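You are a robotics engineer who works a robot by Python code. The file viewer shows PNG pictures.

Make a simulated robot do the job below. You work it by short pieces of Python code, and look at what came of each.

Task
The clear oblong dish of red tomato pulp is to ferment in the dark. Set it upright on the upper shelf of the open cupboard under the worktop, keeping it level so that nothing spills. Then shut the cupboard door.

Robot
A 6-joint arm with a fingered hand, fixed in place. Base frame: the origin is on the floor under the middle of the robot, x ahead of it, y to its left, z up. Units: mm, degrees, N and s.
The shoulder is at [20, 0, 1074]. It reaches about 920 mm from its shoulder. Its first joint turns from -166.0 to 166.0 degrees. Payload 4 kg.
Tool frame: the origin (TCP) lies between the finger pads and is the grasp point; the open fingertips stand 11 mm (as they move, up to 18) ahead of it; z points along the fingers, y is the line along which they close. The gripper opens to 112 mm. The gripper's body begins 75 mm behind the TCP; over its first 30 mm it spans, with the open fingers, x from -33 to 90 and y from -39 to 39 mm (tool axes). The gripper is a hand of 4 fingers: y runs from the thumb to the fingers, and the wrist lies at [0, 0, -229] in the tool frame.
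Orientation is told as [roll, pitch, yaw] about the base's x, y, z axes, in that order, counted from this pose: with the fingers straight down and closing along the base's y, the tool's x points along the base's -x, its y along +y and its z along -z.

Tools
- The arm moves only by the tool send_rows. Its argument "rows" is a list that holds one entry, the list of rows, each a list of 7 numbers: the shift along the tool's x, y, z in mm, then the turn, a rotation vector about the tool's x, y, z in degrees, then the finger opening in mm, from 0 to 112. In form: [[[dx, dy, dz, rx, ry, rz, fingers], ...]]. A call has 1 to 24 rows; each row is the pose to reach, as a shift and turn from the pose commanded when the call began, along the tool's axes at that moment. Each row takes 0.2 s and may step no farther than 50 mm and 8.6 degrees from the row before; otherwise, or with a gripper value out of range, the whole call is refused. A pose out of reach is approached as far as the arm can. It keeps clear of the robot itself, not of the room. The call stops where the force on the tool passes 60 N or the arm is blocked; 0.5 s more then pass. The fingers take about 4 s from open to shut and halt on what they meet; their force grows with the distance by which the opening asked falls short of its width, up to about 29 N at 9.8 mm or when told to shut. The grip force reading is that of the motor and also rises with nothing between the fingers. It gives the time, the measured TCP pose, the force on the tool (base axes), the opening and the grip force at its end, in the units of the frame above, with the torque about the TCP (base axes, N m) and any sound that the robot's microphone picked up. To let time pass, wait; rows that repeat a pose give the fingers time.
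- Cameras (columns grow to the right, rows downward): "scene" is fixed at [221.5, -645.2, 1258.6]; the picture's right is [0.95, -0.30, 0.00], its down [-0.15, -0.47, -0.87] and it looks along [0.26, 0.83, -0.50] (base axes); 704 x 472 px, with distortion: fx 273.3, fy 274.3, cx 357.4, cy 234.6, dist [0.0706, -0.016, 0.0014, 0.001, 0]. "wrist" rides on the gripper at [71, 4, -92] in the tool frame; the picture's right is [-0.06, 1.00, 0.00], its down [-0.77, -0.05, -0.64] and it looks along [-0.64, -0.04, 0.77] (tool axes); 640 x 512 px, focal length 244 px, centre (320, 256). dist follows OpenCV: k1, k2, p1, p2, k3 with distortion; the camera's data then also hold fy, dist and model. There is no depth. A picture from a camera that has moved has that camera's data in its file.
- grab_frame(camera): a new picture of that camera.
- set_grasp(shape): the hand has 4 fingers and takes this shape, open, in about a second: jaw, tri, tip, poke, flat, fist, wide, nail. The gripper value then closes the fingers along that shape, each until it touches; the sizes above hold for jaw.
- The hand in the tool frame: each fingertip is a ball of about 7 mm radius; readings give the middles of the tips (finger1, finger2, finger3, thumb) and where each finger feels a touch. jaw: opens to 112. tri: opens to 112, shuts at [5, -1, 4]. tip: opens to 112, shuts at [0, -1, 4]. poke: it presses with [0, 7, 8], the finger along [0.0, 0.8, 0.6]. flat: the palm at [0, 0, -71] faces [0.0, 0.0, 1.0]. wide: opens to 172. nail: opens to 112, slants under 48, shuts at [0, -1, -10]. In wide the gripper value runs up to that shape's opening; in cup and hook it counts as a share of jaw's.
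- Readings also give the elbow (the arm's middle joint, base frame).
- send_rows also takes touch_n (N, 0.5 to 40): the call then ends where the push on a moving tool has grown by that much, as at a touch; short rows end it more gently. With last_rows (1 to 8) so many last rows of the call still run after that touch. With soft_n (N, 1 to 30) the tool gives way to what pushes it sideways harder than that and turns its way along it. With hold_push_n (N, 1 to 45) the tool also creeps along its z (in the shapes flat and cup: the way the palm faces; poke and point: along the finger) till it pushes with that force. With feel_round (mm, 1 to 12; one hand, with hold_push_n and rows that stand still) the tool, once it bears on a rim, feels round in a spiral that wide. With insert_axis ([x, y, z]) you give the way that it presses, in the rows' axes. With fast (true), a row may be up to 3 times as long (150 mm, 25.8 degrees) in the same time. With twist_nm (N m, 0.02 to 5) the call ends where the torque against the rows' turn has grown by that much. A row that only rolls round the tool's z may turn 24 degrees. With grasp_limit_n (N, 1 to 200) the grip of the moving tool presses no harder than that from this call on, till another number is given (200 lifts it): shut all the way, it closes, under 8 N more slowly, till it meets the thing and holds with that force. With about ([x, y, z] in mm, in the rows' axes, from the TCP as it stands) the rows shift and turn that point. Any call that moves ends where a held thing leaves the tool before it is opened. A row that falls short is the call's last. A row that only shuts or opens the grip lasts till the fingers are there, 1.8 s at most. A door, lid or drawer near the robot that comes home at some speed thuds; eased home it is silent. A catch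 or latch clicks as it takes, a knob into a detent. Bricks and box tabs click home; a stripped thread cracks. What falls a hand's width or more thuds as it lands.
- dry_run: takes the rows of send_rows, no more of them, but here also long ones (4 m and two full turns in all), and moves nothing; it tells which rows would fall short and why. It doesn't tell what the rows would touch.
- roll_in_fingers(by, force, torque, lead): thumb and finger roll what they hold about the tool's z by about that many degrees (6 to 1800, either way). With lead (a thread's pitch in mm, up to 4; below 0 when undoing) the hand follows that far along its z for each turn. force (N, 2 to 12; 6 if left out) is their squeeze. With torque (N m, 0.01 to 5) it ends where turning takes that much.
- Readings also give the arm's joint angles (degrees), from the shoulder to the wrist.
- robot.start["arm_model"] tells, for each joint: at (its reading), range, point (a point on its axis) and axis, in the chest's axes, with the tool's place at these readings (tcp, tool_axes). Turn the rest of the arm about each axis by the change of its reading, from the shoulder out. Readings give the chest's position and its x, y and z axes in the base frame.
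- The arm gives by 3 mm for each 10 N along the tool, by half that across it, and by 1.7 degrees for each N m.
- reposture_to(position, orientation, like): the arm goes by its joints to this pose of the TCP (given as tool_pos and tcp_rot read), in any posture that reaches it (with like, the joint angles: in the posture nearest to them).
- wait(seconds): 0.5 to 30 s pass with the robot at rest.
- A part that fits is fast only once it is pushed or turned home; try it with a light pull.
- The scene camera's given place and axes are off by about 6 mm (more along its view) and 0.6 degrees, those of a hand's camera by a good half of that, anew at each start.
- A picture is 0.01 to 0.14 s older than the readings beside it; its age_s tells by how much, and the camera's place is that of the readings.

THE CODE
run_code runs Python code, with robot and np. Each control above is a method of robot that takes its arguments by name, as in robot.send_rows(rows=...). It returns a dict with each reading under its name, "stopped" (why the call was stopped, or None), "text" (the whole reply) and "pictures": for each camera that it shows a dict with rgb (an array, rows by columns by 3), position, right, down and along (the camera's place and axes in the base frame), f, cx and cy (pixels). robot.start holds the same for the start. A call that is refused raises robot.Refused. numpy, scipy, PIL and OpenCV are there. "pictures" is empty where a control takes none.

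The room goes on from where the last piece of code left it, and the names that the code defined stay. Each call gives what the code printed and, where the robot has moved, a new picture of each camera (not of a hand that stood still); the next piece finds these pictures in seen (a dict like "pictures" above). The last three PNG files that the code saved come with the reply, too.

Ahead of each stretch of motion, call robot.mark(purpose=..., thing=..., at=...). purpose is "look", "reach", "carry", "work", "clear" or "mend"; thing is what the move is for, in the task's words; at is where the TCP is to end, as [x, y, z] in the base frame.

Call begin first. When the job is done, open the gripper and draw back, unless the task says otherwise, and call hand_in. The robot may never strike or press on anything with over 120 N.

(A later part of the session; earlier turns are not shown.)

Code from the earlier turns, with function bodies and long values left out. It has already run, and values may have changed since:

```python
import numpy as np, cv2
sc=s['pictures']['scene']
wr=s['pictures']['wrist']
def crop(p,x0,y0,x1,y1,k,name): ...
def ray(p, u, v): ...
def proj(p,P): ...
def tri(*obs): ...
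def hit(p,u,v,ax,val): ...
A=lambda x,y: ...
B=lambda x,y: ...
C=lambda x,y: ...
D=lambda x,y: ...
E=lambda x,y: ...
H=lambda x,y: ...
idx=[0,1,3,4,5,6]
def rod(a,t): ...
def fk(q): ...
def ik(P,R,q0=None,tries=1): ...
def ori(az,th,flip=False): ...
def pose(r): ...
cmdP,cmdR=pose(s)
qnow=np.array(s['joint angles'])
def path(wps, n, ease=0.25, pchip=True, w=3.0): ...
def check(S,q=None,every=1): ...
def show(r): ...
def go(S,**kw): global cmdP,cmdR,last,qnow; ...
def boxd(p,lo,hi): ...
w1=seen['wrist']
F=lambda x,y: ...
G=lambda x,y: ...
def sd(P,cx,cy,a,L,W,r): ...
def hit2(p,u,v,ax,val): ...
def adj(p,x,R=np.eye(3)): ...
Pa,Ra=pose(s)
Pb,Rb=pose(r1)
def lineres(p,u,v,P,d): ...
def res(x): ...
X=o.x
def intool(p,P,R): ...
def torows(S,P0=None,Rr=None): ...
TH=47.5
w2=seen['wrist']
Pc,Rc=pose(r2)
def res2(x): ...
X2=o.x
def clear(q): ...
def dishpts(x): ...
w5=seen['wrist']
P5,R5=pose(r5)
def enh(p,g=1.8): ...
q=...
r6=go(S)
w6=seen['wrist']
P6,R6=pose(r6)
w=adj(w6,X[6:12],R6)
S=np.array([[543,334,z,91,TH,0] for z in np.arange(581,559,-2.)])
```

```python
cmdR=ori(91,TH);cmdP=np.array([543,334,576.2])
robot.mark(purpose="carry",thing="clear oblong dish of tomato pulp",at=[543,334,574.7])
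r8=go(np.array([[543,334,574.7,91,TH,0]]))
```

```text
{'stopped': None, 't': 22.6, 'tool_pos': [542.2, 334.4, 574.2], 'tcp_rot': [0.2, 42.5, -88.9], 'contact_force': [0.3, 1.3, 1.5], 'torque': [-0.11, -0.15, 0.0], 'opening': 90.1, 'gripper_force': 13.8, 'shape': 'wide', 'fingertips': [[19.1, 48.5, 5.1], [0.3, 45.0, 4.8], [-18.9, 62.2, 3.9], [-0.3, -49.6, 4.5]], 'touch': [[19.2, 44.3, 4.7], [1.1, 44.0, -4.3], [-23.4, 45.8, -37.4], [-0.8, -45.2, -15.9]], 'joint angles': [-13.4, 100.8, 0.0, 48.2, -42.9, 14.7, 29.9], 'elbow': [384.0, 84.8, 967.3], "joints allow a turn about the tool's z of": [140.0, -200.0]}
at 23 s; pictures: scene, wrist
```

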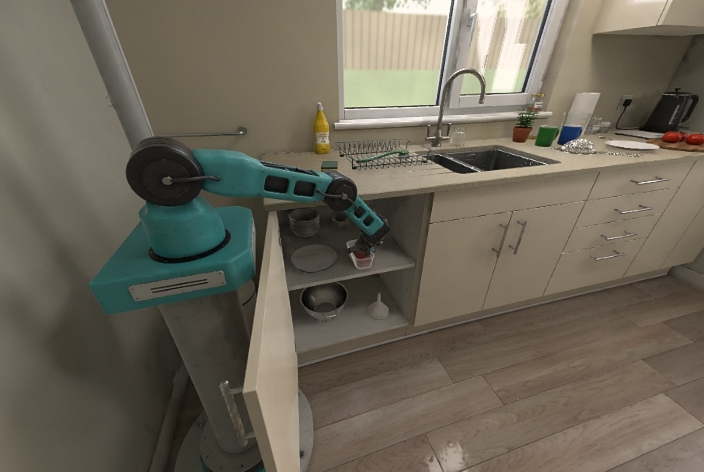

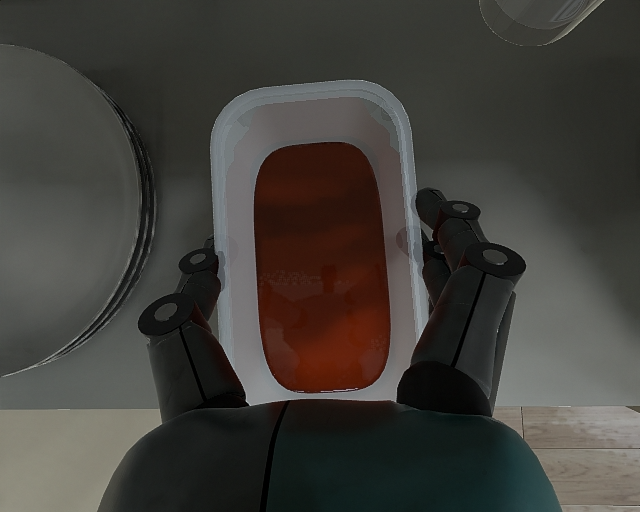

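```python
w8=seen['wrist']
for XX in (X,X2):
  a=adj(sc,XX[:6]);w0=adj(wr,XX[6:12],Ra);wb=adj(w1,XX[6:12],Rb);wc=adj(w2,XX[6:12],Rc);w=adj(w5,XX[6:12],R5)
  for z in (870,880):
    print('door top',[hit(a,*D(*q)[1:],2,z) for q in [(357,88),(386,86),(253,812),(304,802)]])
    print('   wrist',hit(wb,*F(612,132)[1:],2,z),hit(wb,367.5,0,2,z),hit(wb,*F(673,108)[1:],2,z),hit(wb,385,0,2,z))
  print('door bottom wrist',[hit(w0,*E(*q)[1:],2,145) for q in [(118,12),(865,40)]])
  print('neighbour front edge',hit(w,440+1000/5,100+670/5,0,788),hit(w,440+360/5,100+738/5,0,788),'carcass',hit(w,440+1000/5,100+520/5,0,768), hit(a,*A(738,785)[1:],2,145),hit(w0,*C(58,728)[1:],2,145))
  print('handle',[hit(a,*D(*q)[1:],1,-345) for q in [(175,770),(255,1020),(250,798),(298,977)]])
  print('pedestal',[hit(wc,*q,2,z) for z in(890,910) for q in [(500,135),(490,150)]],[hit(a,*q,2,905) for q in [(252,208),(249,247),(228,260),(92,285)]])
```

```text
door top [array([191.7, 200.6, 870. ]), array([213.8, 197.9, 870. ]), array([ 140.4, -383.2,  870. ]), array([ 156.8, -385.1,  870. ])]
   wrist [204.9 160.9 870. ] [197.6  73.5 870. ] [187.4 161.  870. ] [180.6  79.8 870. ]
door top [array([192.5, 178.5, 880. ]), array([214. , 175.9, 880. ]), array([ 142.5, -390. ,  880. ]), array([ 158.5, -391.9,  880. ])]
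   wrist [207.9 163.4 880. ] [200.7  78.7 880. ] [190.8 163.4 880. ] [184.3  84.8 880. ]
door bottom wrist [array([ 154.9, -401. ,  145. ]), array([210.9, 205.1, 145. ])]
neighbour front edge [788.  197.8 548.8] [788.  198.3 384.7] carcass [768.  218.9 561.5] [797.1 204.2 145. ] [796.4 208.9 145. ]
handle [array([ 108.5, -345. ,  851.4]), array([ 105.2, -345. ,  673.2]), array([ 129.1, -345. ,  823. ]), array([ 126.4, -345. ,  694.2])]
pedestal [array([151.8, 184.6, 890. ]), array([162.1, 193.3, 890. ]), array([168.1, 191.2, 910. ]), array([177.3, 198.9, 910. ])] [array([147. , 165.7, 905. ]), array([143.9, -56.8, 905. ]), array([103.2, -97.7, 905. ]), array([-120.8, -108.1,  905. ])]
door top [array([191. , 206.2, 870. ]), array([213.1, 203.4, 870. ]), array([ 140. , -379.1,  870. ]), array([ 156.5, -381.1,  870. ])]
   wrist [203.  159.1 870. ] [194.9  70.8 870. ] [185.3 159.2 870. ] [177.8  77.2 870. ]
door top [array([191.8, 184. , 880. ]), array([213.4, 181.3, 880. ]), array([ 142.2, -386. ,  880. ]), array([ 158.2, -387.9,  880. ])]
   wrist [205.9 161.6 880. ] [198.1  76.1 880. ] [188.8 161.7 880. ] [181.5  82.3 880. ]
door bottom wrist [array([ 143. , -396.9,  145. ]), array([201.3, 210.2, 145. ])]
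neighbour front edge [788.  197.5 549.3] [788.  199.7 384.6] carcass [768.  218.5 562.4] [792.  207.9 145. ] [785.9 210.  145. ]
handle [array([ 109.5, -345. ,  857. ]), array([ 105.6, -345. ,  681.6]), array([ 129.8, -345. ,  829. ]), array([ 126.6, -345. ,  702.2])]
pedestal [array([150.4, 184.4, 890. ]), array([160.9, 193.1, 890. ]), array([166.9, 191.1, 910. ]), array([176.2, 198.9, 910. ])] [array([146.3, 171.8, 905. ]), array([143.4, -51.8, 905. ]), array([102.6, -92.6, 905. ]), array([-122.9, -101.6,  905. ])]
at 23 s; pictures: none, as the robot has not moved
```

```python
robot.mark(purpose="clear",thing="clear oblong dish of tomato pulp",at=[520,100,720])
r9=go(np.array([[543,334,574.7,91,TH,132]]))
HG=np.array([193,199,0.])
hs=[(x,y,z,r) for x in(-19.5,0,19.5) for y,z,r in[(14,5,7.5),(27,-8,8.5),(36,-34,9.5),(22,-80,10)]]+[(0,-15,4,8),(0,-29,-10,9.5),(0,-36,-36,10.5)]+[(x,y,z,5) for x in(-31,31) for y in(-34,34) for z in(-80,-130)]+[(x,y,z,4) for x,z in[(91,-108),(77,-92),(78,-127),(-54,-89)] for y in(-16,20)]
hs=np.array(hs)
def doorpose(phi,r,z,az,th,gap=0,op=14):
    f=np.radians(phi);e=np.array([np.cos(f),-np.sin(f),0]);n=np.array([-np.sin(f),-np.cos(f),0])
    d=(hs[:,:3]@ori(az,th).T)@n-hs[:,3];P=HG+r*e+n*(gap-d.min());P[2]=z
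    return np.array([*P,az,th,op]),int(d.argmin())
for r_ in (450,475):
 for z in (800,820):
  for az in (5,20,35):
    for th in (45,55,65):
        x,k=doorpose(95,r_,z,az,th,25);q,e=ik(x[:3],ori(az,th),q0=[80,50,0,130,-30,0,0]);print(r_,x[:5],k,q[idx],round(e,1),fk(q)[2][5])
```

```text
{'stopped': None, 't': 25.3, 'tool_pos': [542.3, 334.3, 574.4], 'tcp_rot': [0.1, 42.5, -89.1], 'contact_force': [0.8, 0.3, -0.3], 'mean force': [-0.16, 0.1, -0.15], 'torque': [-0.02, -0.02, 0.0], 'opening': 130.3, 'gripper_force': 0.1, 'shape': 'wide', 'fingertips': [[19.6, 72.5, -0.9], [0.1, 72.1, -0.9], [-18.5, 74.3, -3.0], [0.2, -73.0, -2.9]], 'joint angles': [-13.3, 100.8, 0.0, 48.1, -43.1, 14.8, 30.1], 'elbow': [383.4, 84.1, 962.9], "joints allow a turn about the tool's z of": [140.0, -200.0]}
450 [ 102.  -244.8  800.     5.    45. ] 8 [116.9  59.9 145.2 -36.9   2.3 -39.7] 0.0 [ -59.1 -258.9  961.7]
450 [ 100.5 -244.6  800.     5.    55. ] 8 [109.8  54.5 147.  -31.3  -3.7 -32.1] 6.2 [ -31.8 -263.4  985.2]
450 [  85.3 -243.3  800.     5.    65. ] 24 [103.7  49.7 147.  -23.6  -5.8 -23.7] 15.2 [ -13.5 -270.3 1003.4]
450 [  99.9 -244.6  800.    20.    45. ] 8 [111.5  57.7 138.  -33.3  15.1 -41.7] 0.0 [ -52.1 -299.9  961.7]
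450 [  98.5 -244.5  800.    20.    55. ] 8 [105.9  52.7 142.4 -27.9   6.4 -38.2] 0.0 [ -24.8 -289.3  987.3]
450 [  83.2 -243.1  800.    20.    65. ] 24 [101.5  48.5 146.1 -21.1  -0.8 -34.4] 0.0 [  -7.6 -276.2 1007.3]
450 [  96.9 -244.3  800.    35.    45. ] 9 [105.9  56.8 131.5 -29.8  26.1 -45.9] 0.0 [ -35.6 -337.1  961.7]
450 [  94.4 -244.1  800.    35.    55. ] 9 [101.6  51.9 137.  -24.3  16.6 -44.9] 0.0 [ -13.  -319.3  987.3]
450 [  84.  -243.2  800.    35.    65. ] 24 [ 97.6  47.8 142.  -18.3   7.3 -43.1] 0.0 [   4.8 -298.6 1007.3]
450 [ 102.  -244.8  820.     5.    45. ] 8 [116.9  56.  146.6 -37.    4.2 -38.2] 0.0 [ -59.1 -258.9  981.7]
450 [ 100.5 -244.6  820.     5.    55. ] 8 [109.6  50.4 147.  -31.2   0.2 -29.8] 10.7 [ -32.8 -268.9 1004.3]
450 [  85.3 -243.3  820.     5.    65. ] 24 [103.5  45.4 147.  -23.4  -1.5 -21.8] 18.6 [ -13.9 -274.7 1023.7]
450 [  99.9 -244.6  820.    20.    45. ] 8 [111.5  54.1 139.2 -33.6  17.  -40.4] 0.0 [ -52.1 -299.9  981.7]
450 [  98.5 -244.5  820.    20.    55. ] 8 [106.   48.9 143.4 -28.    8.9 -36.9] 0.0 [ -24.8 -289.3 1007.3]
450 [  83.2 -243.1  820.    20.    65. ] 24 [101.5  44.4 146.9 -21.1   2.2 -33.3] 0.0 [  -7.6 -276.2 1027.3]
450 [  96.9 -244.3  820.    35.    45. ] 9 [106.   53.5 132.7 -30.3  28.  -44.8] 0.0 [ -35.6 -337.1  981.7]
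450 [  94.4 -244.1  820.    35.    55. ] 9 [101.7  48.3 137.9 -24.6  19.  -43.9] 0.0 [ -13.  -319.3 1007.3]
450 [  84.  -243.2  820.    35.    65. ] 24 [ 97.7  44.  142.7 -18.4  10.2 -42.1] 0.0 [   4.8 -298.6 1027.3]
475 [  99.8 -269.7  800.     5.    45. ] 8 [115.3  58.8 140.6 -37.9   5.8 -35. ] 0.0 [ -61.3 -283.8  961.7]
475 [  98.3 -269.5  800.     5.    55. ] 8 [108.8  53.4 143.9 -31.7  -1.3 -29.1] 0.0 [ -32.4 -281.   987.3]
475 [  83.1 -268.2  800.     5.    65. ] 24 [103.3  48.7 146.  -23.8  -5.9 -22.7] 0.0 [ -13.2 -276.6 1007.3]
475 [  97.7 -269.5  800.    20.    45. ] 8 [110.5  57.4 133.2 -34.6  18.7 -37.9] 0.0 [ -54.3 -324.8  961.7]
475 [  96.3 -269.4  800.    20.    55. ] 8 [105.2  52.3 137.6 -28.5  10.6 -35.1] 0.0 [ -26.9 -314.2  987.3]
475 [  81. -268.  800.   20.   65.] 24 [101.   48.1 141.4 -21.3   3.8 -32.1] 0.0 [  -9.8 -301.1 1007.3]
475 [  94.7 -269.2  800.    35.    45. ] 9 [105.4  57.1 126.6 -31.3  29.9 -42.8] 0.0 [ -37.7 -362.   961.7]
475 [  92.3 -269.   800.    35.    55. ] 9 [101.3  52.  132.1 -25.1  20.8 -42.5] 0.0 [ -15.2 -344.2  987.3]
475 [  81.8 -268.1  800.    35.    65. ] 24 [ 97.5  47.8 137.2 -18.6  11.8 -41.4] 0.0 [   2.6 -323.5 1007.3]
475 [  99.8 -269.7  820.     5.    45. ] 8 [115.3  55.1 141.9 -38.    7.7 -33.6] 0.0 [ -61.3 -283.8  981.7]
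475 [  98.3 -269.5  820.     5.    55. ] 8 [108.8  49.5 144.9 -31.7   1.1 -27.6] 0.0 [ -32.4 -281.  1007.3]
475 [  83.1 -268.2  820.     5.    65. ] 24 [103.3  44.7 146.8 -23.7  -2.9 -21.3] 0.0 [ -13.2 -276.6 1027.3]
475 [  97.7 -269.5  820.    20.    45. ] 8 [110.6  54.1 134.4 -35.   20.5 -36.7] 0.0 [ -54.3 -324.8  981.7]
475 [  96.3 -269.4  820.    20.    55. ] 8 [105.3  48.8 138.6 -28.7  12.9 -33.8] 0.0 [ -26.9 -314.2 1007.3]
475 [  81. -268.  820.   20.   65.] 24 [101.1  44.3 142.1 -21.4   6.6 -31. ] 0.0 [  -9.8 -301.1 1027.3]
475 [  94.7 -269.2  820.    35.    45. ] 9 [105.5  53.9 127.7 -31.9  31.7 -41.7] 0.0 [ -37.7 -362.   981.7]
475 [  92.3 -269.   820.    35.    55. ] 9 [101.4  48.7 133.  -25.5  23.1 -41.5] 0.0 [ -15.2 -344.2 1007.3]
475 [  81.8 -268.1  820.    35.    65. ] 24 [ 97.5  44.3 137.9 -18.8  14.5 -40.5] 0.0 [   2.6 -323.5 1027.3]
at 25 s; pictures: scene, wrist
```

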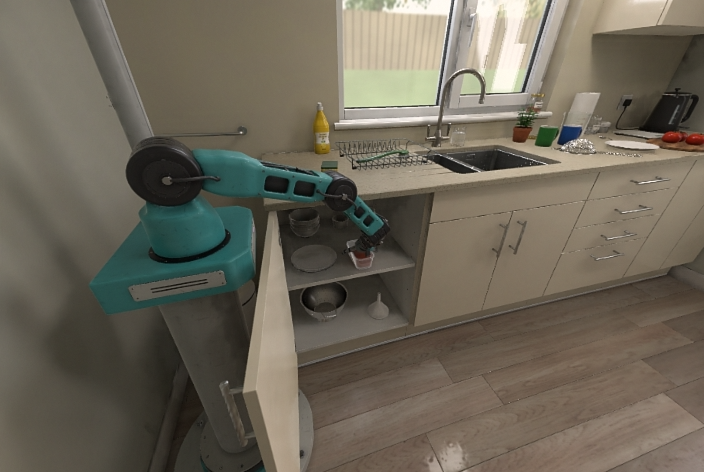

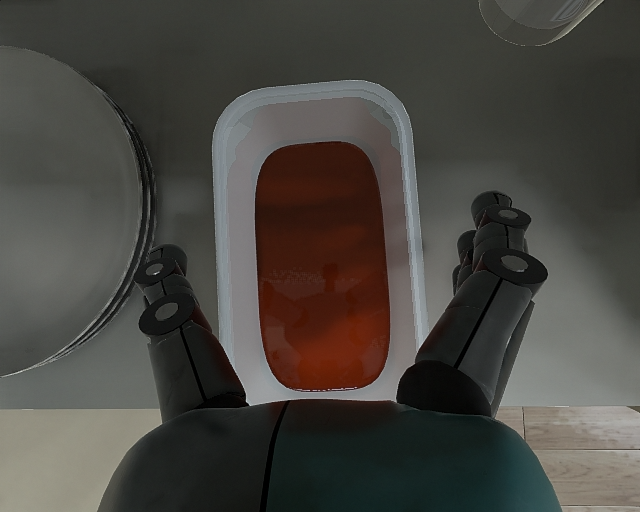

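```python
a=adj(sc,X[:6])
print('left wall foot',[hit(a,*q,2,0) for q in [(188,378),(175,425),(162,470)]])
xs,k=doorpose(95,465,815,22,45,22);print(xs,k)
S1=path([[*cmdP,91,TH,132],[543,290,610,91,TH,132],[538,185,655,90,TH,132],[505,30,745,84,TH,100],[410,-160,875,68,47,60],[270,-285,932,48,46,30],[145,-295,932,32,45,14],[100,-278,893,25,45,14],xs],24,ease=.13,w=1)
_=check(S1)
def handpts(x): return x[:3]+hs[:,:3]@ori(x[3],x[4]).T
def doord(x,phi=95):
    f=np.radians(phi);e=np.array([np.cos(f),-np.sin(f),0]);n=np.array([-np.sin(f),-np.cos(f),0])
    p=handpts(x)-HG;L=np.c_[p@e,p@n,p[:,2]]
    return round((boxd(L,[0,-18,140],[596,0,878])-hs[:,3]).min()),round((boxd(L,[540,0,670],[560,45,858])-hs[:,3]).min()),round((boxd(p+HG,[180,170,884],[2000,800,910])-hs[:,3]).min())
print([doord(x) for x in S1])
```

```text
left wall foot [array([-289. ,  367.7,    0. ]), array([-294.6,  164.8,    0. ]), array([-300.6,   16.9,    0. ])]
[ 101.4 -259.8  815.    22.    45.    14. ] 8
[543.  324.8 583.3  91.   47.5] [-12.4  98.9  51.4 -43.2  14.5  28.5] 0.0 [0 0] el [390.  82. 977.] j5 [530. 112. 801.] w [546. 170. 752.]
[543.  298.6 604.5  91.   47.5] [ -9.7  94.2  59.6 -43.4  13.6  24.2] 0.0 [33.7  0. ] el [ 400.   65. 1008.] j5 [530.  87. 824.] w [546. 144. 773.]
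[542.3 258.1 625.6  90.9  47.5] [ -5.3  89.8  67.3 -43.9  13.8  19. ] 0.0 [45.6  0.1] el [ 407.   37. 1037.] j5 [528.  48. 846.] w [545. 104. 794.]
[539.9 211.8 643.4  90.4  47.5] [ -0.3  86.3  73.7 -44.3  14.7  13.8] 0.0 [49.7  0.5] el [ 410.    2. 1062.] j5 [522.   3. 864.] w [541.  57. 812.]
[536.3 167.4 663.9  89.7  47.5] [  4.7  82.7  79.2 -44.5  16.2   9.4] 0.0 [49.   0.7] el [ 409.  -31. 1086.] j5 [514. -40. 885.] w [535.  13. 833.]
[529.5 124.6 687.3  88.4  47.5] [  9.6  78.7  84.9 -44.5  17.4   5.5] 0.0 [49.3  1.3] el [ 403.  -64. 1113.] j5 [501. -81. 909.] w [525. -30. 856.]
[519.9  82.7 712.2  86.7  47.5] [ 14.7  74.6  90.4 -44.3  18.6   2.1] 0.0 [49.6  1.7] el [ 392.  -97. 1141.] j5 [ 483. -120.  934.] w [511. -72. 881.]
[508.6  42.  737.4  84.6  47.5] [ 19.7  70.6  95.1 -44.2  20.2  -0.6] 0.0 [49.2  2. ] el [ 377. -127. 1168.] j5 [ 463. -158.  960.] w [ 494. -112.  906.]
[496.    2.4 763.1  82.4  47.5] [ 24.9  66.7  99.  -44.2  22.1  -2.8] 0.0 [48.8  2.2] el [ 357. -156. 1193.] j5 [ 440. -194.  986.] w [ 476. -151.  932.]
[480.6 -36.5 790.8  79.7  47.4] [ 30.2  62.5 102.7 -44.2  24.3  -4.4] 0.0 [50.2  2.7] el [ 333. -182. 1220.] j5 [ 414. -228. 1013.] w [ 453. -189.  959.]
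[462.6 -74.7 818.7  76.6  47.3] [ 35.8  58.4 105.9 -44.5  26.6  -5.6] 0.0 [50.6  3.1] el [ 304. -204. 1246.] j5 [ 383. -261. 1040.] w [ 427. -225.  987.]
[ 442.  -111.6  845.    73.2   47.2] [ 41.6  54.5 108.5 -44.9  29.1  -6.3] 0.0 [49.8  3.4] el [ 273. -224. 1269.] j5 [ 349. -291. 1065.] w [ 397. -260. 1013.]
[ 419.1 -147.1  867.8   69.5   47.1] [ 47.5  51.2 110.5 -45.4  31.5  -6.8] 0.0 [47.9  3.7] el [ 241. -240. 1288.] j5 [ 312. -318. 1087.] w [ 364. -293. 1035.]
[ 393.3 -182.7  886.7   65.4   46.9] [ 53.7  48.6 111.7 -46.   34.   -7.3] 0.0 [47.9  4. ] el [ 207. -254. 1303.] j5 [ 273. -343. 1104.] w [ 328. -325. 1054.]
[ 361.6 -221.8  905.9   60.8   46.7] [ 60.9  46.2 112.2 -47.   37.1  -7.4] 0.0 [53.9  4.7] el [ 169. -267. 1316.] j5 [ 226. -369. 1121.] w [ 285. -359. 1072.]
[ 325.3 -257.3  921.9   55.6   46.4] [ 68.4  44.2 112.6 -48.   39.8  -7.5] 0.0 [53.3  5.2] el [ 130. -276. 1326.] j5 [ 175. -390. 1135.] w [ 236. -387. 1088.]
[ 285.8 -280.8  931.1   50.1   46.1] [ 75.5  42.4 114.6 -48.1  40.8  -8.9] 0.0 [46.9  5.5] el [  93. -280. 1335.] j5 [ 123. -397. 1144.] w [ 184. -403. 1096.]
[ 241.9 -288.8  932.    44.4   45.7] [ 82.8  40.7 119.3 -46.4  39.8 -12.7] 0.0 [44.6  5.8] el [  56. -279. 1344.] j5 [  70. -389. 1146.] w [ 128. -400. 1096.]
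[ 190.1 -293.3  932.    37.9   45.2] [ 91.7  39.3 123.8 -44.6  39.5 -17.3] 0.0 [52.   6.4] el [  12. -274. 1351.] j5 [   9. -375. 1147.] w [  63. -392. 1094.]
[ 143.2 -295.   931.9   31.7   45. ] [100.2  38.3 127.  -43.   39.6 -21.1] 0.0 [46.9  6.2] el [ -27. -265. 1355.] j5 [ -44. -357. 1148.] w [   6. -380. 1094.]
[ 102.4 -281.3  901.9   25.8   45. ] [108.   41.1 132.  -38.4  34.8 -29.2] 0.0 [52.5  5.9] el [ -67. -269. 1342.] j5 [ -87. -330. 1124.] w [ -43. -352. 1064.]
[ 100.1 -269.5  862.9   23.1   45. ] [109.3  46.8 134.8 -35.9  27.2 -34. ] 0.0 [40.8  2.7] el [ -82. -291. 1312.] j5 [ -92. -320. 1087.] w [ -49. -333. 1025.]
[ 100.9 -262.2  828.5   22.1   45. ] [109.7  52.5 135.4 -34.5  21.7 -37.4] 0.0 [35.1  1. ] el [ -91. -311. 1280.] j5 [ -93. -317. 1053.] w [ -49. -323.  990.]
[ 101.4 -259.8  815.    22.    45. ] [109.7  54.8 135.2 -34.1  19.9 -38.6] 0.0 [13.7  0.1] el [ -94. -318. 1267.] j5 [ -93. -316. 1040.] w [ -49. -320.  977.]
[(295, 657, 150), (295, 635, 129), (287, 602, 108), (283, 564, 90), (282, 527, 75), (279, 490, 71), (272, 452, 93), (263, 415, 128), (253, 378, 167), (240, 340, 202), (220, 303, 230), (200, 268, 263), (181, 236, 298), (158, 205, 335), (135, 170, 374), (111, 139, 408), (88, 114, 429), (67, 97, 434), (36, 70, 436), (30, 55, 439), (36, 33, 429), (22, 22, 418), (22, 22, 413), (22, 24, 412)]
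at 25 s; pictures: none, as the robot has not moved
```

```python
S=path([[*cmdP,91,TH,132],[543,290,610,91,TH,132],[538,185,655,90,TH,132],[505,30,745,84,TH,112]],12,ease=.3,w=1)
robot.mark(purpose="clear",thing="clear oblong dish of tomato pulp",at=[505,30,745])
r10=go(S)
s10=robot.grab_frame(camera='scene')['pictures']['scene'];crop(enh(s10,1.5),270,190,440,330,6,'c.png')
```

```text
{'stopped': None, 't': 28.2, 'tool_pos': [504.2, 30.2, 742.6], 'tcp_rot': [0.2, 42.7, -95.9], 'contact_force': [1.0, -0.7, 0.4], 'torque': [-0.01, 0.0, 0.01], 'opening': 110.7, 'gripper_force': 0.0, 'shape': 'wide', 'fingertips': [[18.9, 62.4, 4.5], [1.0, 61.5, 4.9], [-18.8, 63.3, 4.8], [0.5, -61.8, 2.8]], 'joint angles': [21.3, 69.7, 0.0, 96.3, -44.3, 20.6, -1.6], 'elbow': [368.5, -138.8, 1173.4], "joints allow a turn about the tool's z of": [170.0, -170.0]}
at 28 s; pictures: scene, wrist, c.png
```

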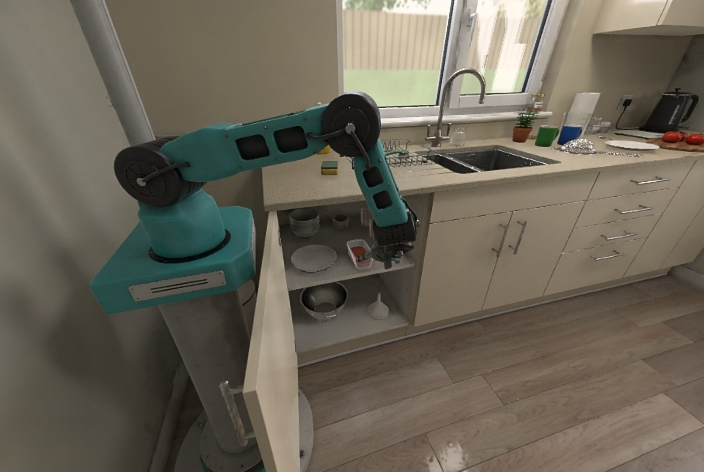

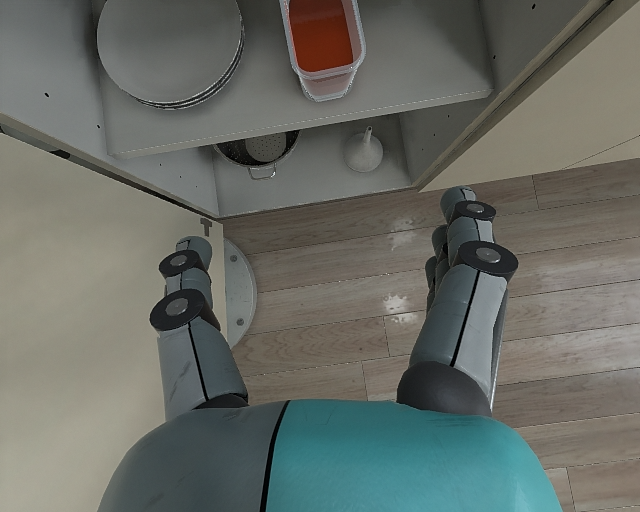

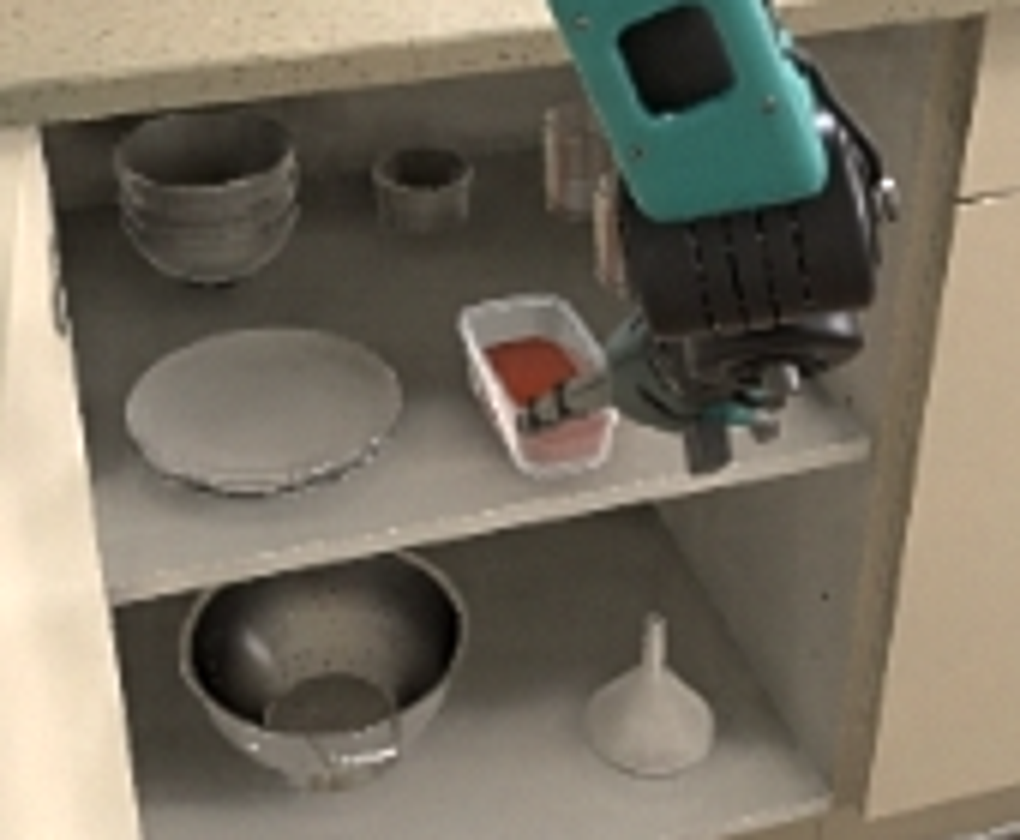

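```python
w10=seen['wrist'];P10,R10=pose(r10);w=adj(w10,X[6:12],R10)
print('rim rear',hit(w,330,76,2,587),'bottom rear',hit(w,328,100,2,527),'shelf edge',hit(w,335,115,2,527))
S1=path([[*cmdP,84,TH,112],[405,-150,870,68,47,75],[270,-258,930,48,46,40],[150,-275,930,33,45,18],[100,-270,890,25,45,14],xs],20,ease=.2,w=1)
_=check(S1);print([doord(x) for x in S1])
print(robot.dry_run(rows=[torows(S1)])['text'])
def arc(phi,gap=0):
    t=np.clip((95-phi)/95,0,1.1)
    return doorpose(phi,465,815-25*min(t,1),22+(78-22)*min(t,1),45-20*min(t,1),gap)
SA=np.array([arc(p)[0] for p in np.linspace(95,0,11)]);print([arc(p)[1] for p in np.linspace(95,0,11)])
_=check(SA,q=[110,55,0,135,-34,20,-38]);print([doord(x,p) for x,p in zip(SA,np.linspace(95,0,11))])
```

```text
rim rear [542.5 244.4 587. ] bottom rear [541.6 258.8 527. ] shelf edge [548.  235.3 527. ]
[503.1  23.4 750.   83.7  47.5] [ 22.1  68.7  97.  -44.2  21.1  -1.7] 0.0 [0 0] el [ 368. -141. 1180.] j5 [ 453. -175.  972.] w [ 486. -130.  919.]
[497.    5.  763.6  82.6  47.5] [ 24.5  66.6  98.9 -44.2  22.2  -2.5] 0.0 [23.7  1.1] el [ 358. -154. 1193.] j5 [ 442. -192.  986.] w [ 477. -148.  932.]
[486.4 -21.7 783.2  80.8  47.4] [ 28.2  63.7 101.6 -44.2  23.6  -3.8] 0.0 [34.8  1.8] el [ 342. -172. 1212.] j5 [ 424. -215. 1005.] w [ 462. -174.  952.]
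[471.6 -52.1 805.   78.4  47.4] [ 32.6  60.3 104.7 -44.3  25.1  -5.1] 0.0 [40.2  2.4] el [ 320. -191. 1234.] j5 [ 399. -242. 1027.] w [ 440. -204.  973.]
[454.2 -82.1 825.9  75.7  47.3] [ 37.3  57.1 107.7 -44.3  26.7  -6.3] 0.0 [40.4  2.8] el [ 296. -209. 1254.] j5 [ 371. -267. 1047.] w [ 416. -232.  994.]
[ 435.  -110.8  845.2   72.7   47.2] [ 42.1  54.  110.3 -44.4  28.2  -7.3] 0.0 [39.6  3. ] el [ 270. -225. 1272.] j5 [ 341. -290. 1066.] w [ 389. -259. 1013.]
[ 414.4 -138.3  862.8   69.5   47.1] [ 47.1  51.2 112.6 -44.6  29.8  -8.2] 0.0 [38.6  3.2] el [ 243. -238. 1288.] j5 [ 309. -310. 1083.] w [ 360. -284. 1030.]
[ 392.2 -165.3  879.3   66.    46.9] [ 52.2  48.6 114.5 -44.8  31.4  -8.9] 0.0 [38.7  3.5] el [ 214. -249. 1302.] j5 [ 276. -329. 1099.] w [ 329. -308. 1046.]
[ 365.9 -193.9  897.    62.    46.7] [ 58.1  45.9 116.1 -45.3  33.4  -9.4] 0.0 [42.6  4. ] el [ 181. -258. 1317.] j5 [ 237. -347. 1115.] w [ 292. -332. 1064.]
[ 336.3 -221.2  913.3   57.5   46.5] [ 64.4  43.5 117.6 -45.8  35.4  -9.9] 0.0 [43.5  4.5] el [ 147. -265. 1330.] j5 [ 194. -362. 1130.] w [ 252. -354. 1079.]
[ 304.1 -243.7  925.3   52.8   46.3] [ 70.8  41.4 119.3 -46.   36.8 -10.8] 0.0 [41.   4.7] el [ 114. -268. 1340.] j5 [ 150. -371. 1141.] w [ 209. -370. 1091.]
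[ 270.4 -257.9  930.    48.1   46. ] [ 77.   39.9 122.  -45.4  37.  -12.9] 0.0 [36.9  4.7] el [  83. -270. 1348.] j5 [ 107. -372. 1146.] w [ 164. -376. 1095.]
[ 232.3 -266.1  930.    43.3   45.6] [ 83.8  38.9 125.4 -44.2  36.8 -16.3] 0.0 [39.1  4.8] el [  50. -271. 1352.] j5 [  60. -367. 1147.] w [ 116. -376. 1093.]
[ 190.4 -272.4  930.    38.3   45.2] [ 91.4  38.1 128.2 -42.9  37.2 -20.1] 0.0 [42.4  5. ] el [  14. -268. 1356.] j5 [  11. -357. 1148.] w [  64. -372. 1092.]
[ 151.6 -275.   930.    33.2   45. ] [ 98.8  37.4 130.6 -41.5  37.6 -23.5] 0.0 [38.8  5. ] el [ -20. -262. 1360.] j5 [ -33. -344. 1148.] w [  16. -364. 1092.]
[ 112.7 -272.7  911.5   27.7   45. ] [106.2  39.3 133.2 -38.6  35.3 -28.9] 0.0 [43.2  5.6] el [ -56. -263. 1350.] j5 [ -75. -327. 1133.] w [ -31. -348. 1073.]
[ 100.  -268.7  879.7   24.2   45. ] [109.1  44.  134.9 -36.4  29.9 -33. ] 0.0 [34.5  3.4] el [ -77. -280. 1327.] j5 [ -91. -319. 1104.] w [ -47. -335. 1041.]
[ 100.3 -264.4  848.3   22.6   45. ] [109.6  49.2 135.6 -35.1  24.5 -35.8] 0.0 [31.7  1.6] el [ -87. -299. 1299.] j5 [ -93. -317. 1073.] w [ -49. -327. 1010.]
[ 101. -261.  824.   22.   45.] [109.8  53.3 135.4 -34.4  21.  -37.9] 0.0 [24.6  0.5] el [ -92. -313. 1276.] j5 [ -93. -316. 1049.] w [ -49. -322.  986.]
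[ 101.4 -259.8  815.    22.    45. ] [109.7  54.8 135.2 -34.1  19.9 -38.6] 0.0 [9.1 0. ] el [ -94. -318. 1267.] j5 [ -93. -316. 1040.] w [ -49. -320.  977.]
[(259, 398, 147), (254, 381, 164), (245, 354, 191), (230, 323, 211), (211, 292, 236), (193, 262, 262), (174, 234, 289), (155, 208, 317), (134, 180, 346), (115, 150, 372), (94, 125, 393), (79, 106, 405), (59, 95, 411), (34, 77, 416), (27, 62, 419), (34, 46, 420), (25, 29, 417), (23, 22, 413), (22, 23, 412), (22, 24, 412)]
every row is in reach
fingertips at the last pose, as now bent (base frame): [[140.0, -312.0, 824.0], [127.0, -317.0, 811.0], [115.0, -323.0, 798.0], [80.0, -202.0, 812.0]]
[8, 8, 8, 8, 8, 8, 8, 8, 8, 8, 8]
[ 123.3 -261.7  815.    22.    45. ] [106.2  55.1 135.6 -35.6  17.4 -36. ] 0.0 [0 0] el [ -75. -326. 1266.] j5 [ -73. -321. 1039.] w [ -27. -322.  977.]
[ 201.  -266.8  812.5   27.6   43. ] [ 93.1  57.1 131.1 -40.8  15.7 -27.8] 0.0 [77.9  5.9] el [   2. -345. 1253.] j5 [   2. -350. 1027.] w [  53. -344.  968.]
[ 278.6 -258.9  810.    33.2   41. ] [ 80.7  59.2 125.3 -45.5  14.7 -19.7] 0.0 [78.   5.9] el [  77. -348. 1240.] j5 [  80. -367. 1014.] w [ 134. -353.  960.]
[ 353.9 -238.1  807.5   38.8   39. ] [ 69.4  61.6 118.5 -49.5  14.  -11.7] 0.0 [78.1  5.9] el [ 147. -336. 1226.] j5 [ 160. -370. 1002.] w [ 215. -349.  951.]
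[ 424.7 -205.   805.    44.4   37. ] [ 58.9  64.3 110.7 -53.1  13.6  -4. ] 0.0 [78.3  5.9] el [ 210. -313. 1209.] j5 [ 239. -361.  989.] w [ 294. -333.  943.]
[ 489.1 -160.4  802.5   50.    35. ] [ 49.2  67.3 102.2 -56.3  13.5   3.5] 0.0 [78.4  5.9] el [ 264. -281. 1189.] j5 [ 315. -340.  976.] w [ 369. -304.  934.]
[ 545.2 -105.5  800.    55.6   33. ] [ 40.2  70.7  93.  -59.1  13.5  10.9] 0.0 [78.5  5.9] el [ 310. -244. 1167.] j5 [ 385. -307.  963.] w [ 437. -264.  925.]
[591.3 -42.  797.5  61.2  31. ] [ 31.7  74.4  83.1 -61.8  13.7  18.1] 0.0 [78.5  5.9] el [ 347. -202. 1142.] j5 [ 449. -265.  949.] w [ 497. -214.  915.]
[626.1  28.5 795.   66.8  29. ] [ 23.8  78.7  72.5 -64.3  14.   25.5] 0.0 [78.6  5.9] el [ 376. -156. 1113.] j5 [ 504. -213.  935.] w [ 547. -155.  906.]
[648.5 103.8 792.5  72.4  27. ] [ 16.3  83.5  60.6 -66.9  14.4  33.2] 0.0 [78.7  5.9] el [ 395. -109. 1081.] j5 [ 550. -154.  921.] w [587. -90. 896.]
[658.  181.9 790.   78.   25. ] [  9.1  89.4  46.3 -69.7  15.2  42.2] 0.0 [78.7  5.9] el [ 404.  -61. 1040.] j5 [585. -90. 906.] w [615. -21. 887.]
[(0, 16, 409), (0, 18, 410), (0, 20, 405), (0, 22, 387), (0, 25, 358), (0, 26, 317), (0, 28, 268), (0, 30, 211), (0, 31, 146), (0, 33, 88), (0, 35, 30)]
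at 28 s; pictures: scene, wrist
```

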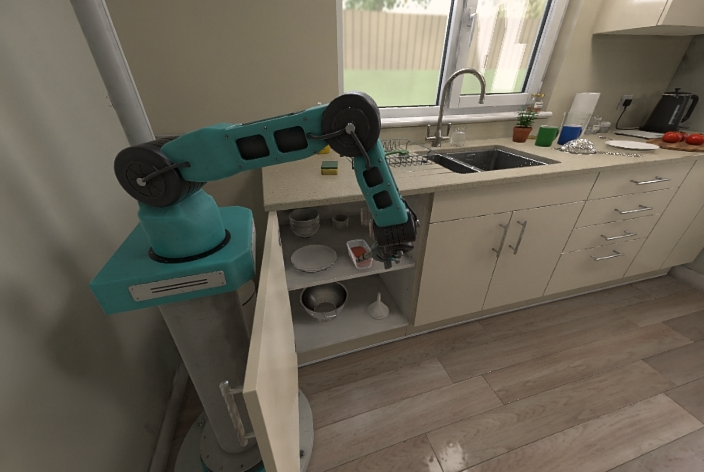

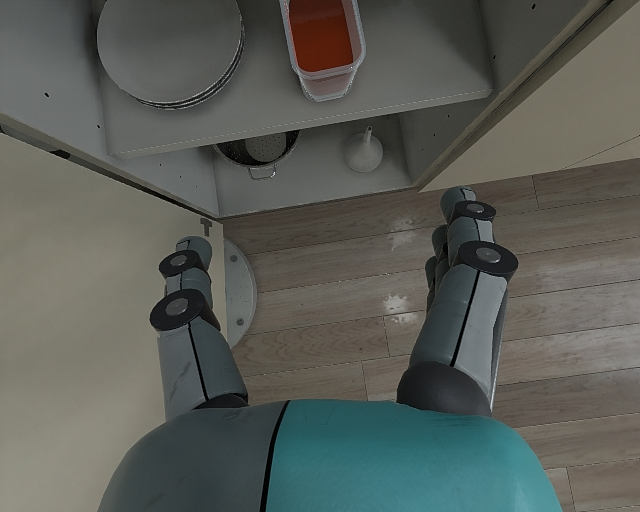

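```python
RR=447
xs,k=doorpose(95,RR,815,22,45,22)
S1=path([[*cmdP,84,TH,112],[405,-145,870,68,47,75],[270,-245,930,48,46,40],[150,-260,930,34,45,18],[102,-253,890,26,45,14],xs],21,ease=.2,w=1)
S1[:,5]=np.maximum(14,112-7*np.arange(1,22))
_=check(S1,every=4);print([doord(x) for x in S1][-9:])
t=robot.dry_run(rows=[torows(S1)])['text'];print(t)
if t.startswith('every row'):
    robot.mark(purpose="reach",thing="cupboard door",at=[float(v) for v in xs[:3]])
    r11=go(S1)
```

```text
[503.3  24.  749.5  83.7  47.5] [ 22.   68.7  96.9 -44.2  21.1  -1.6] 0.0 [0 0] el [ 369. -140. 1180.] j5 [ 453. -175.  972.] w [ 486. -130.  918.]
[458.7 -73.1 821.1  76.4  47.3] [ 36.   57.8 107.2 -44.3  26.1  -6. ] 0.0 [38.2  2.6] el [ 302. -204. 1249.] j5 [ 379. -259. 1043.] w [ 422. -224.  989.]
[ 377.2 -175.1  889.7   63.7   46.8] [ 55.1  46.7 116.7 -44.8  31.6  -9.5] 0.0 [38.5  3.7] el [ 197. -252. 1313.] j5 [ 254. -334. 1109.] w [ 308. -315. 1056.]
[ 254.7 -248.2  930.    46.1   45.9] [ 79.3  38.5 126.3 -44.   35.2 -15.5] 0.0 [34.5  4.3] el [  71. -266. 1354.] j5 [  89. -359. 1148.] w [ 144. -363. 1094.]
[ 107.8 -255.4  904.2   27.7   45. ] [107.5  39.6 136.5 -36.6  33.2 -32.8] 0.0 [42.6  5.2] el [ -63. -263. 1349.] j5 [ -78. -313. 1128.] w [ -35. -331. 1066.]
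[ 102.9 -241.8  815.    22.    45. ] [110.4  55.  138.7 -33.1  17.3 -41.3] 0.0 [8.1 0.1] el [ -98. -317. 1266.] j5 [ -92. -302. 1040.] w [ -47. -302.  977.]
[(72, 102, 395), (52, 94, 399), (28, 77, 402), (27, 69, 405), (34, 52, 404), (23, 39, 399), (22, 36, 395), (22, 39, 394), (22, 40, 394)]
every row is in reach
fingertips at the last pose, as now bent (base frame): [[141.0, -294.0, 824.0], [129.0, -299.0, 811.0], [116.0, -305.0, 798.0], [81.0, -184.0, 812.0]]
{'stopped': None, 't': 32.8, 'tool_pos': [102.8, -242.8, 813.5], 'tcp_rot': [0.4, 45.2, -157.6], 'contact_force': [0.6, -0.1, 0.0], 'torque': [0.04, -0.03, 0.01], 'opening': 13.9, 'gripper_force': 0.0, 'shape': 'wide', 'fingertips': [[18.4, 14.5, 4.0], [0.0, 13.8, 4.0], [-19.0, 13.5, 5.4], [0.4, -15.7, 2.5]], 'joint angles': [110.6, 55.3, 0.0, 138.8, -33.2, 16.9, -41.8], 'elbow': [-98.0, -318.2, 1267.1], "joints allow a turn about the tool's z of": [210.0, -130.0]}
at 33 s; pictures: scene, wrist
```

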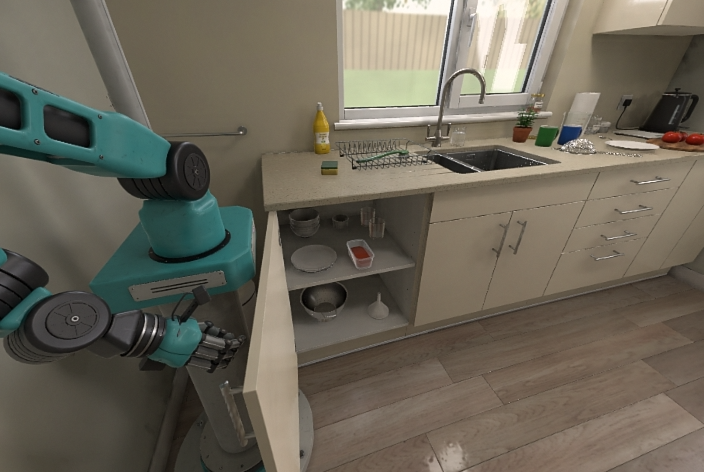

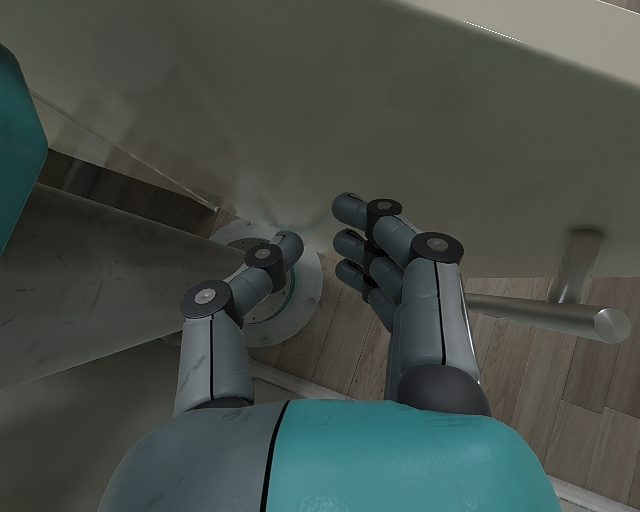

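```python
def arc(phi,gap=0):
    t=np.clip((95-phi)/95,0,1)
    return doorpose(phi,RR,815-25*t,22+(78-22)*t,45-20*t,gap)[0]
def prof(n,e0,e1):
    t=np.linspace(0,1,1001);v=np.minimum(1,np.minimum(t/e0,(1-t)/e1));u=np.cumsum(v);u/=u[-1]
    return np.interp(np.arange(1,n+1)/n,t,u)
ph=97.8+(42-97.8)*prof(24,.35,.3)
S=np.array([arc(p) for p in ph]);print(ph)
robot.mark(purpose="work",thing="cupboard door",at=[float(v) for v in arc(0)[:3]])
r12=go(S)
```

```text
[97.6 97.  95.9 94.5 92.6 90.4 87.7 84.6 81.2 77.8 74.3 70.9 67.4 64.  60.6 57.1 53.7 50.6 48.  45.8 44.1 42.9 42.2 42. ]
{'stopped': None, 't': 37.9, 'tool_pos': [508.1, -117.9, 800.5], 'tcp_rot': [-0.4, 56.0, -127.0], 'contact_force': [-0.9, 0.4, 0.3], 'torque': [0.0, 0.03, -0.03], 'opening': 13.9, 'gripper_force': 0.0, 'shape': 'wide', 'fingertips': [[18.8, 13.5, 5.3], [0.0, 13.8, 4.0], [-19.0, 13.5, 5.4], [-0.2, -14.9, 3.7]], 'joint angles': [43.9, 68.2, 0.0, 101.6, -57.1, 11.6, 4.7], 'elbow': [289.4, -259.1, 1184.8], "joints allow a turn about the tool's z of": [160.0, -170.0]}
at 38 s; pictures: scene, wrist
```

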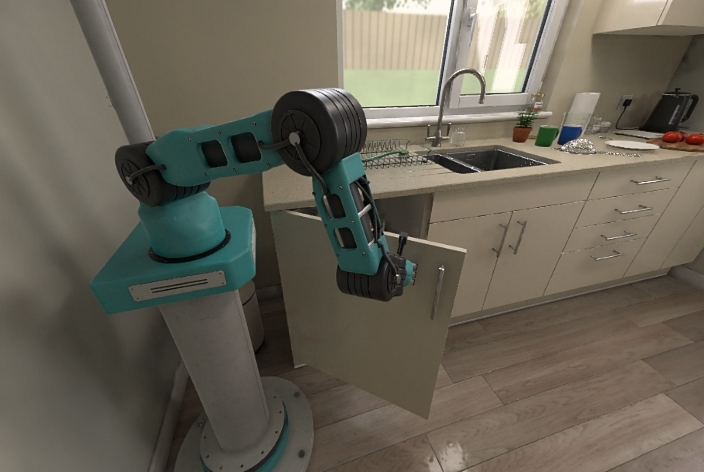

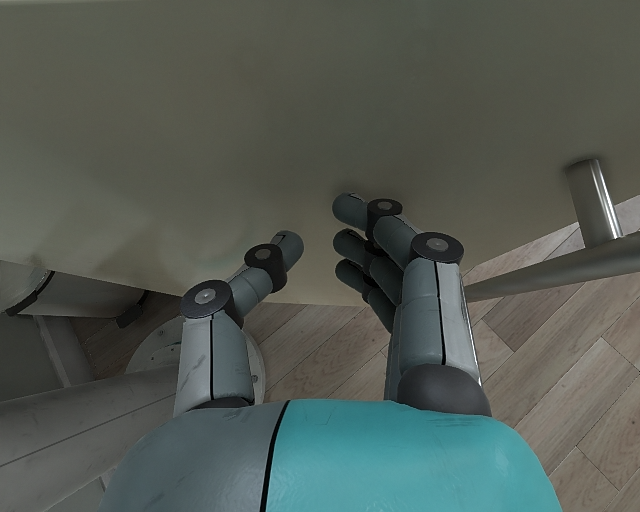

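```python
c=hit(a,465.5,252,2,876)-HG;print('door angle',np.degrees(np.arctan2(-c[1],c[0])),np.hypot(*c[:2]))
ph=42+(2-42)*prof(22,.25,.55)
S=np.array([arc(p) for p in ph])
robot.mark(purpose="work",thing="cupboard door",at=[float(v) for v in arc(0)[:3]])
r13=go(S)
```

```text
door angle 40.395832862468886 592.842213409268
{'stopped': None, 't': 42.5, 'tool_pos': [639.0, 163.6, 789.4], 'tcp_rot': [-0.1, 64.4, -103.4], 'contact_force': [0.4, 0.1, 0.0], 'torque': [-0.02, 0.02, -0.04], 'opening': 13.9, 'gripper_force': 0.1, 'shape': 'wide', 'fingertips': [[18.8, 13.5, 5.3], [0.0, 13.8, 4.0], [-19.0, 13.5, 5.4], [-0.2, -14.9, 3.7]], 'joint angles': [10.8, 84.6, 0.0, 60.0, -67.4, 12.5, 33.5], 'elbow': [400.8, -73.0, 1074.2], "joints allow a turn about the tool's z of": [130.0, -200.0], 'heard': 'click'}
at 43 s; pictures: scene, wrist
```

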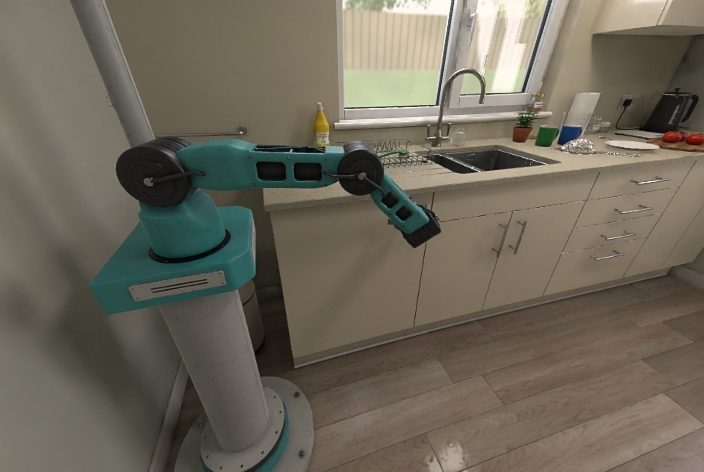

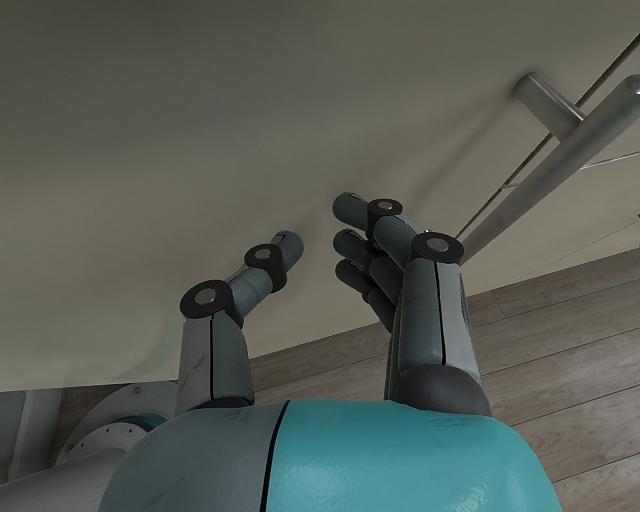

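```python
w13=seen['wrist'];s13=seen['scene'];P13,R13=pose(r13);w=adj(w13,X[6:12],R13)
print([hit(w,*q,2,145) for q in [(60,388),(170,381),(252,358),(380,321),(470,294),(640,249)]])
crop(enh(s13,1.7),370,270,470,350,9,'a.png');crop(enh(w13,1.6),430,20,640,300,4,'b.png')
```

```text
[array([-150.2,  272.2,  145. ]), array([168.1, 206.6, 145. ]), array([405.9, 204.9, 145. ]), array([795.7, 205.2, 145. ]), array([1085.6,  208.1,  145. ]), array([1656.2,  196.6,  145. ])]
at 43 s; pictures: a.png, b.png
```

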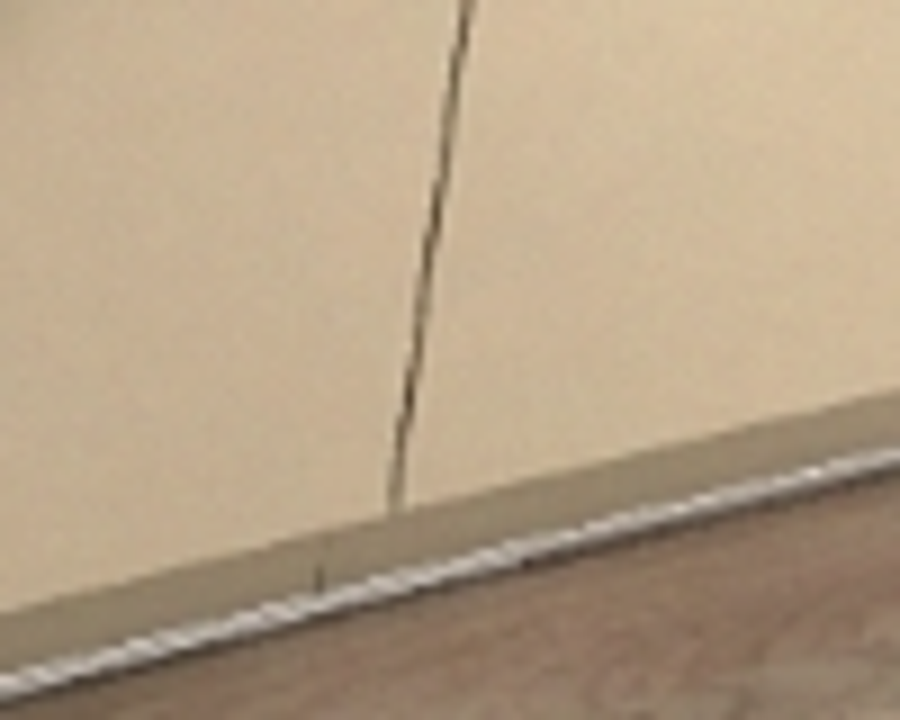

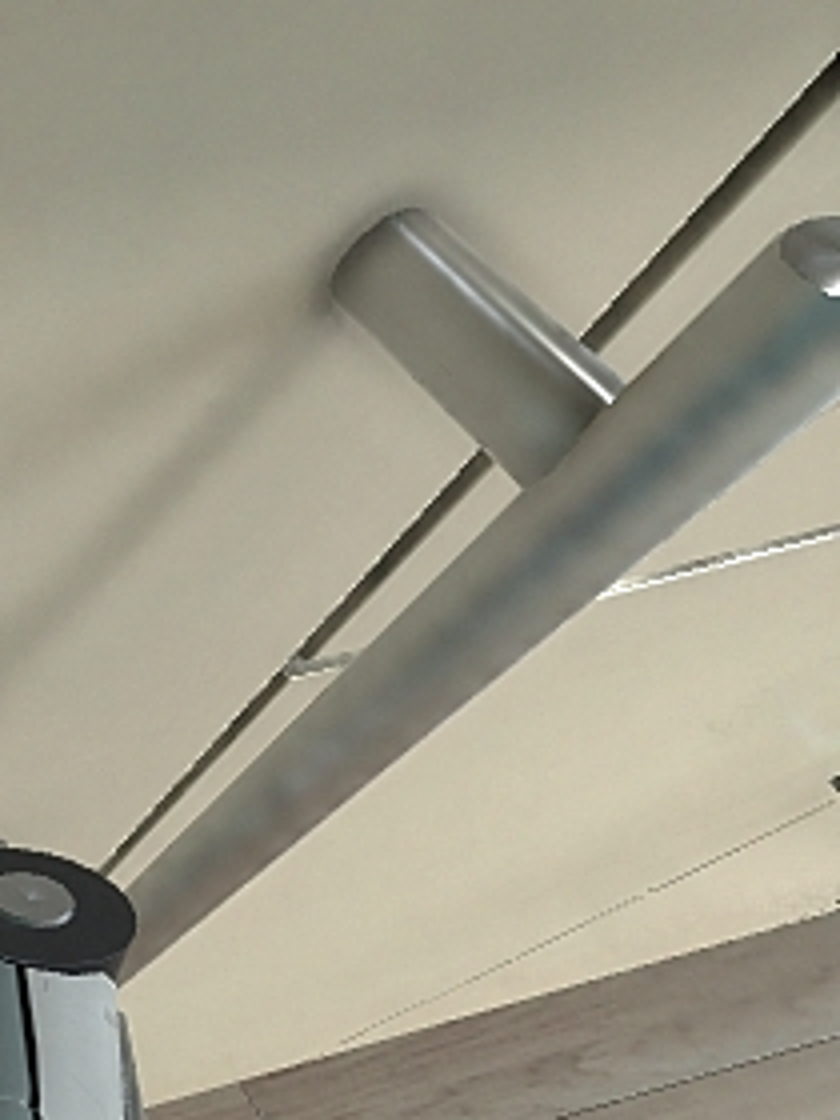

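```python
x0=arc(2)
S=path([x0,[585,10,865,74,32,112]],12,ease=.4)
S[:,5]=np.linspace(14,112,13)[1:]
robot.mark(purpose="clear",thing="cupboard door",at=[585,10,865])
r14=go(S)
```

```text
{'stopped': None, 't': 45.4, 'tool_pos': [584.4, 9.6, 864.4], 'tcp_rot': [0.0, 58.0, -105.9], 'contact_force': [-0.1, 0.4, -1.2], 'torque': [-0.04, 0.02, 0.0], 'opening': 64.0, 'gripper_force': 0.0, 'shape': 'wide', 'fingertips': [[19.2, 39.7, 4.9], [-0.5, 39.2, 5.3], [-18.6, 39.5, 4.7], [0.0, -38.9, 4.1]], 'joint angles': [26.7, 67.8, 0.0, 81.4, -65.8, 24.0, 22.4], 'elbow': [353.1, -166.7, 1187.4], "joints allow a turn about the tool's z of": [150.0, -190.0]}
at 45 s; pictures: scene, wrist
```

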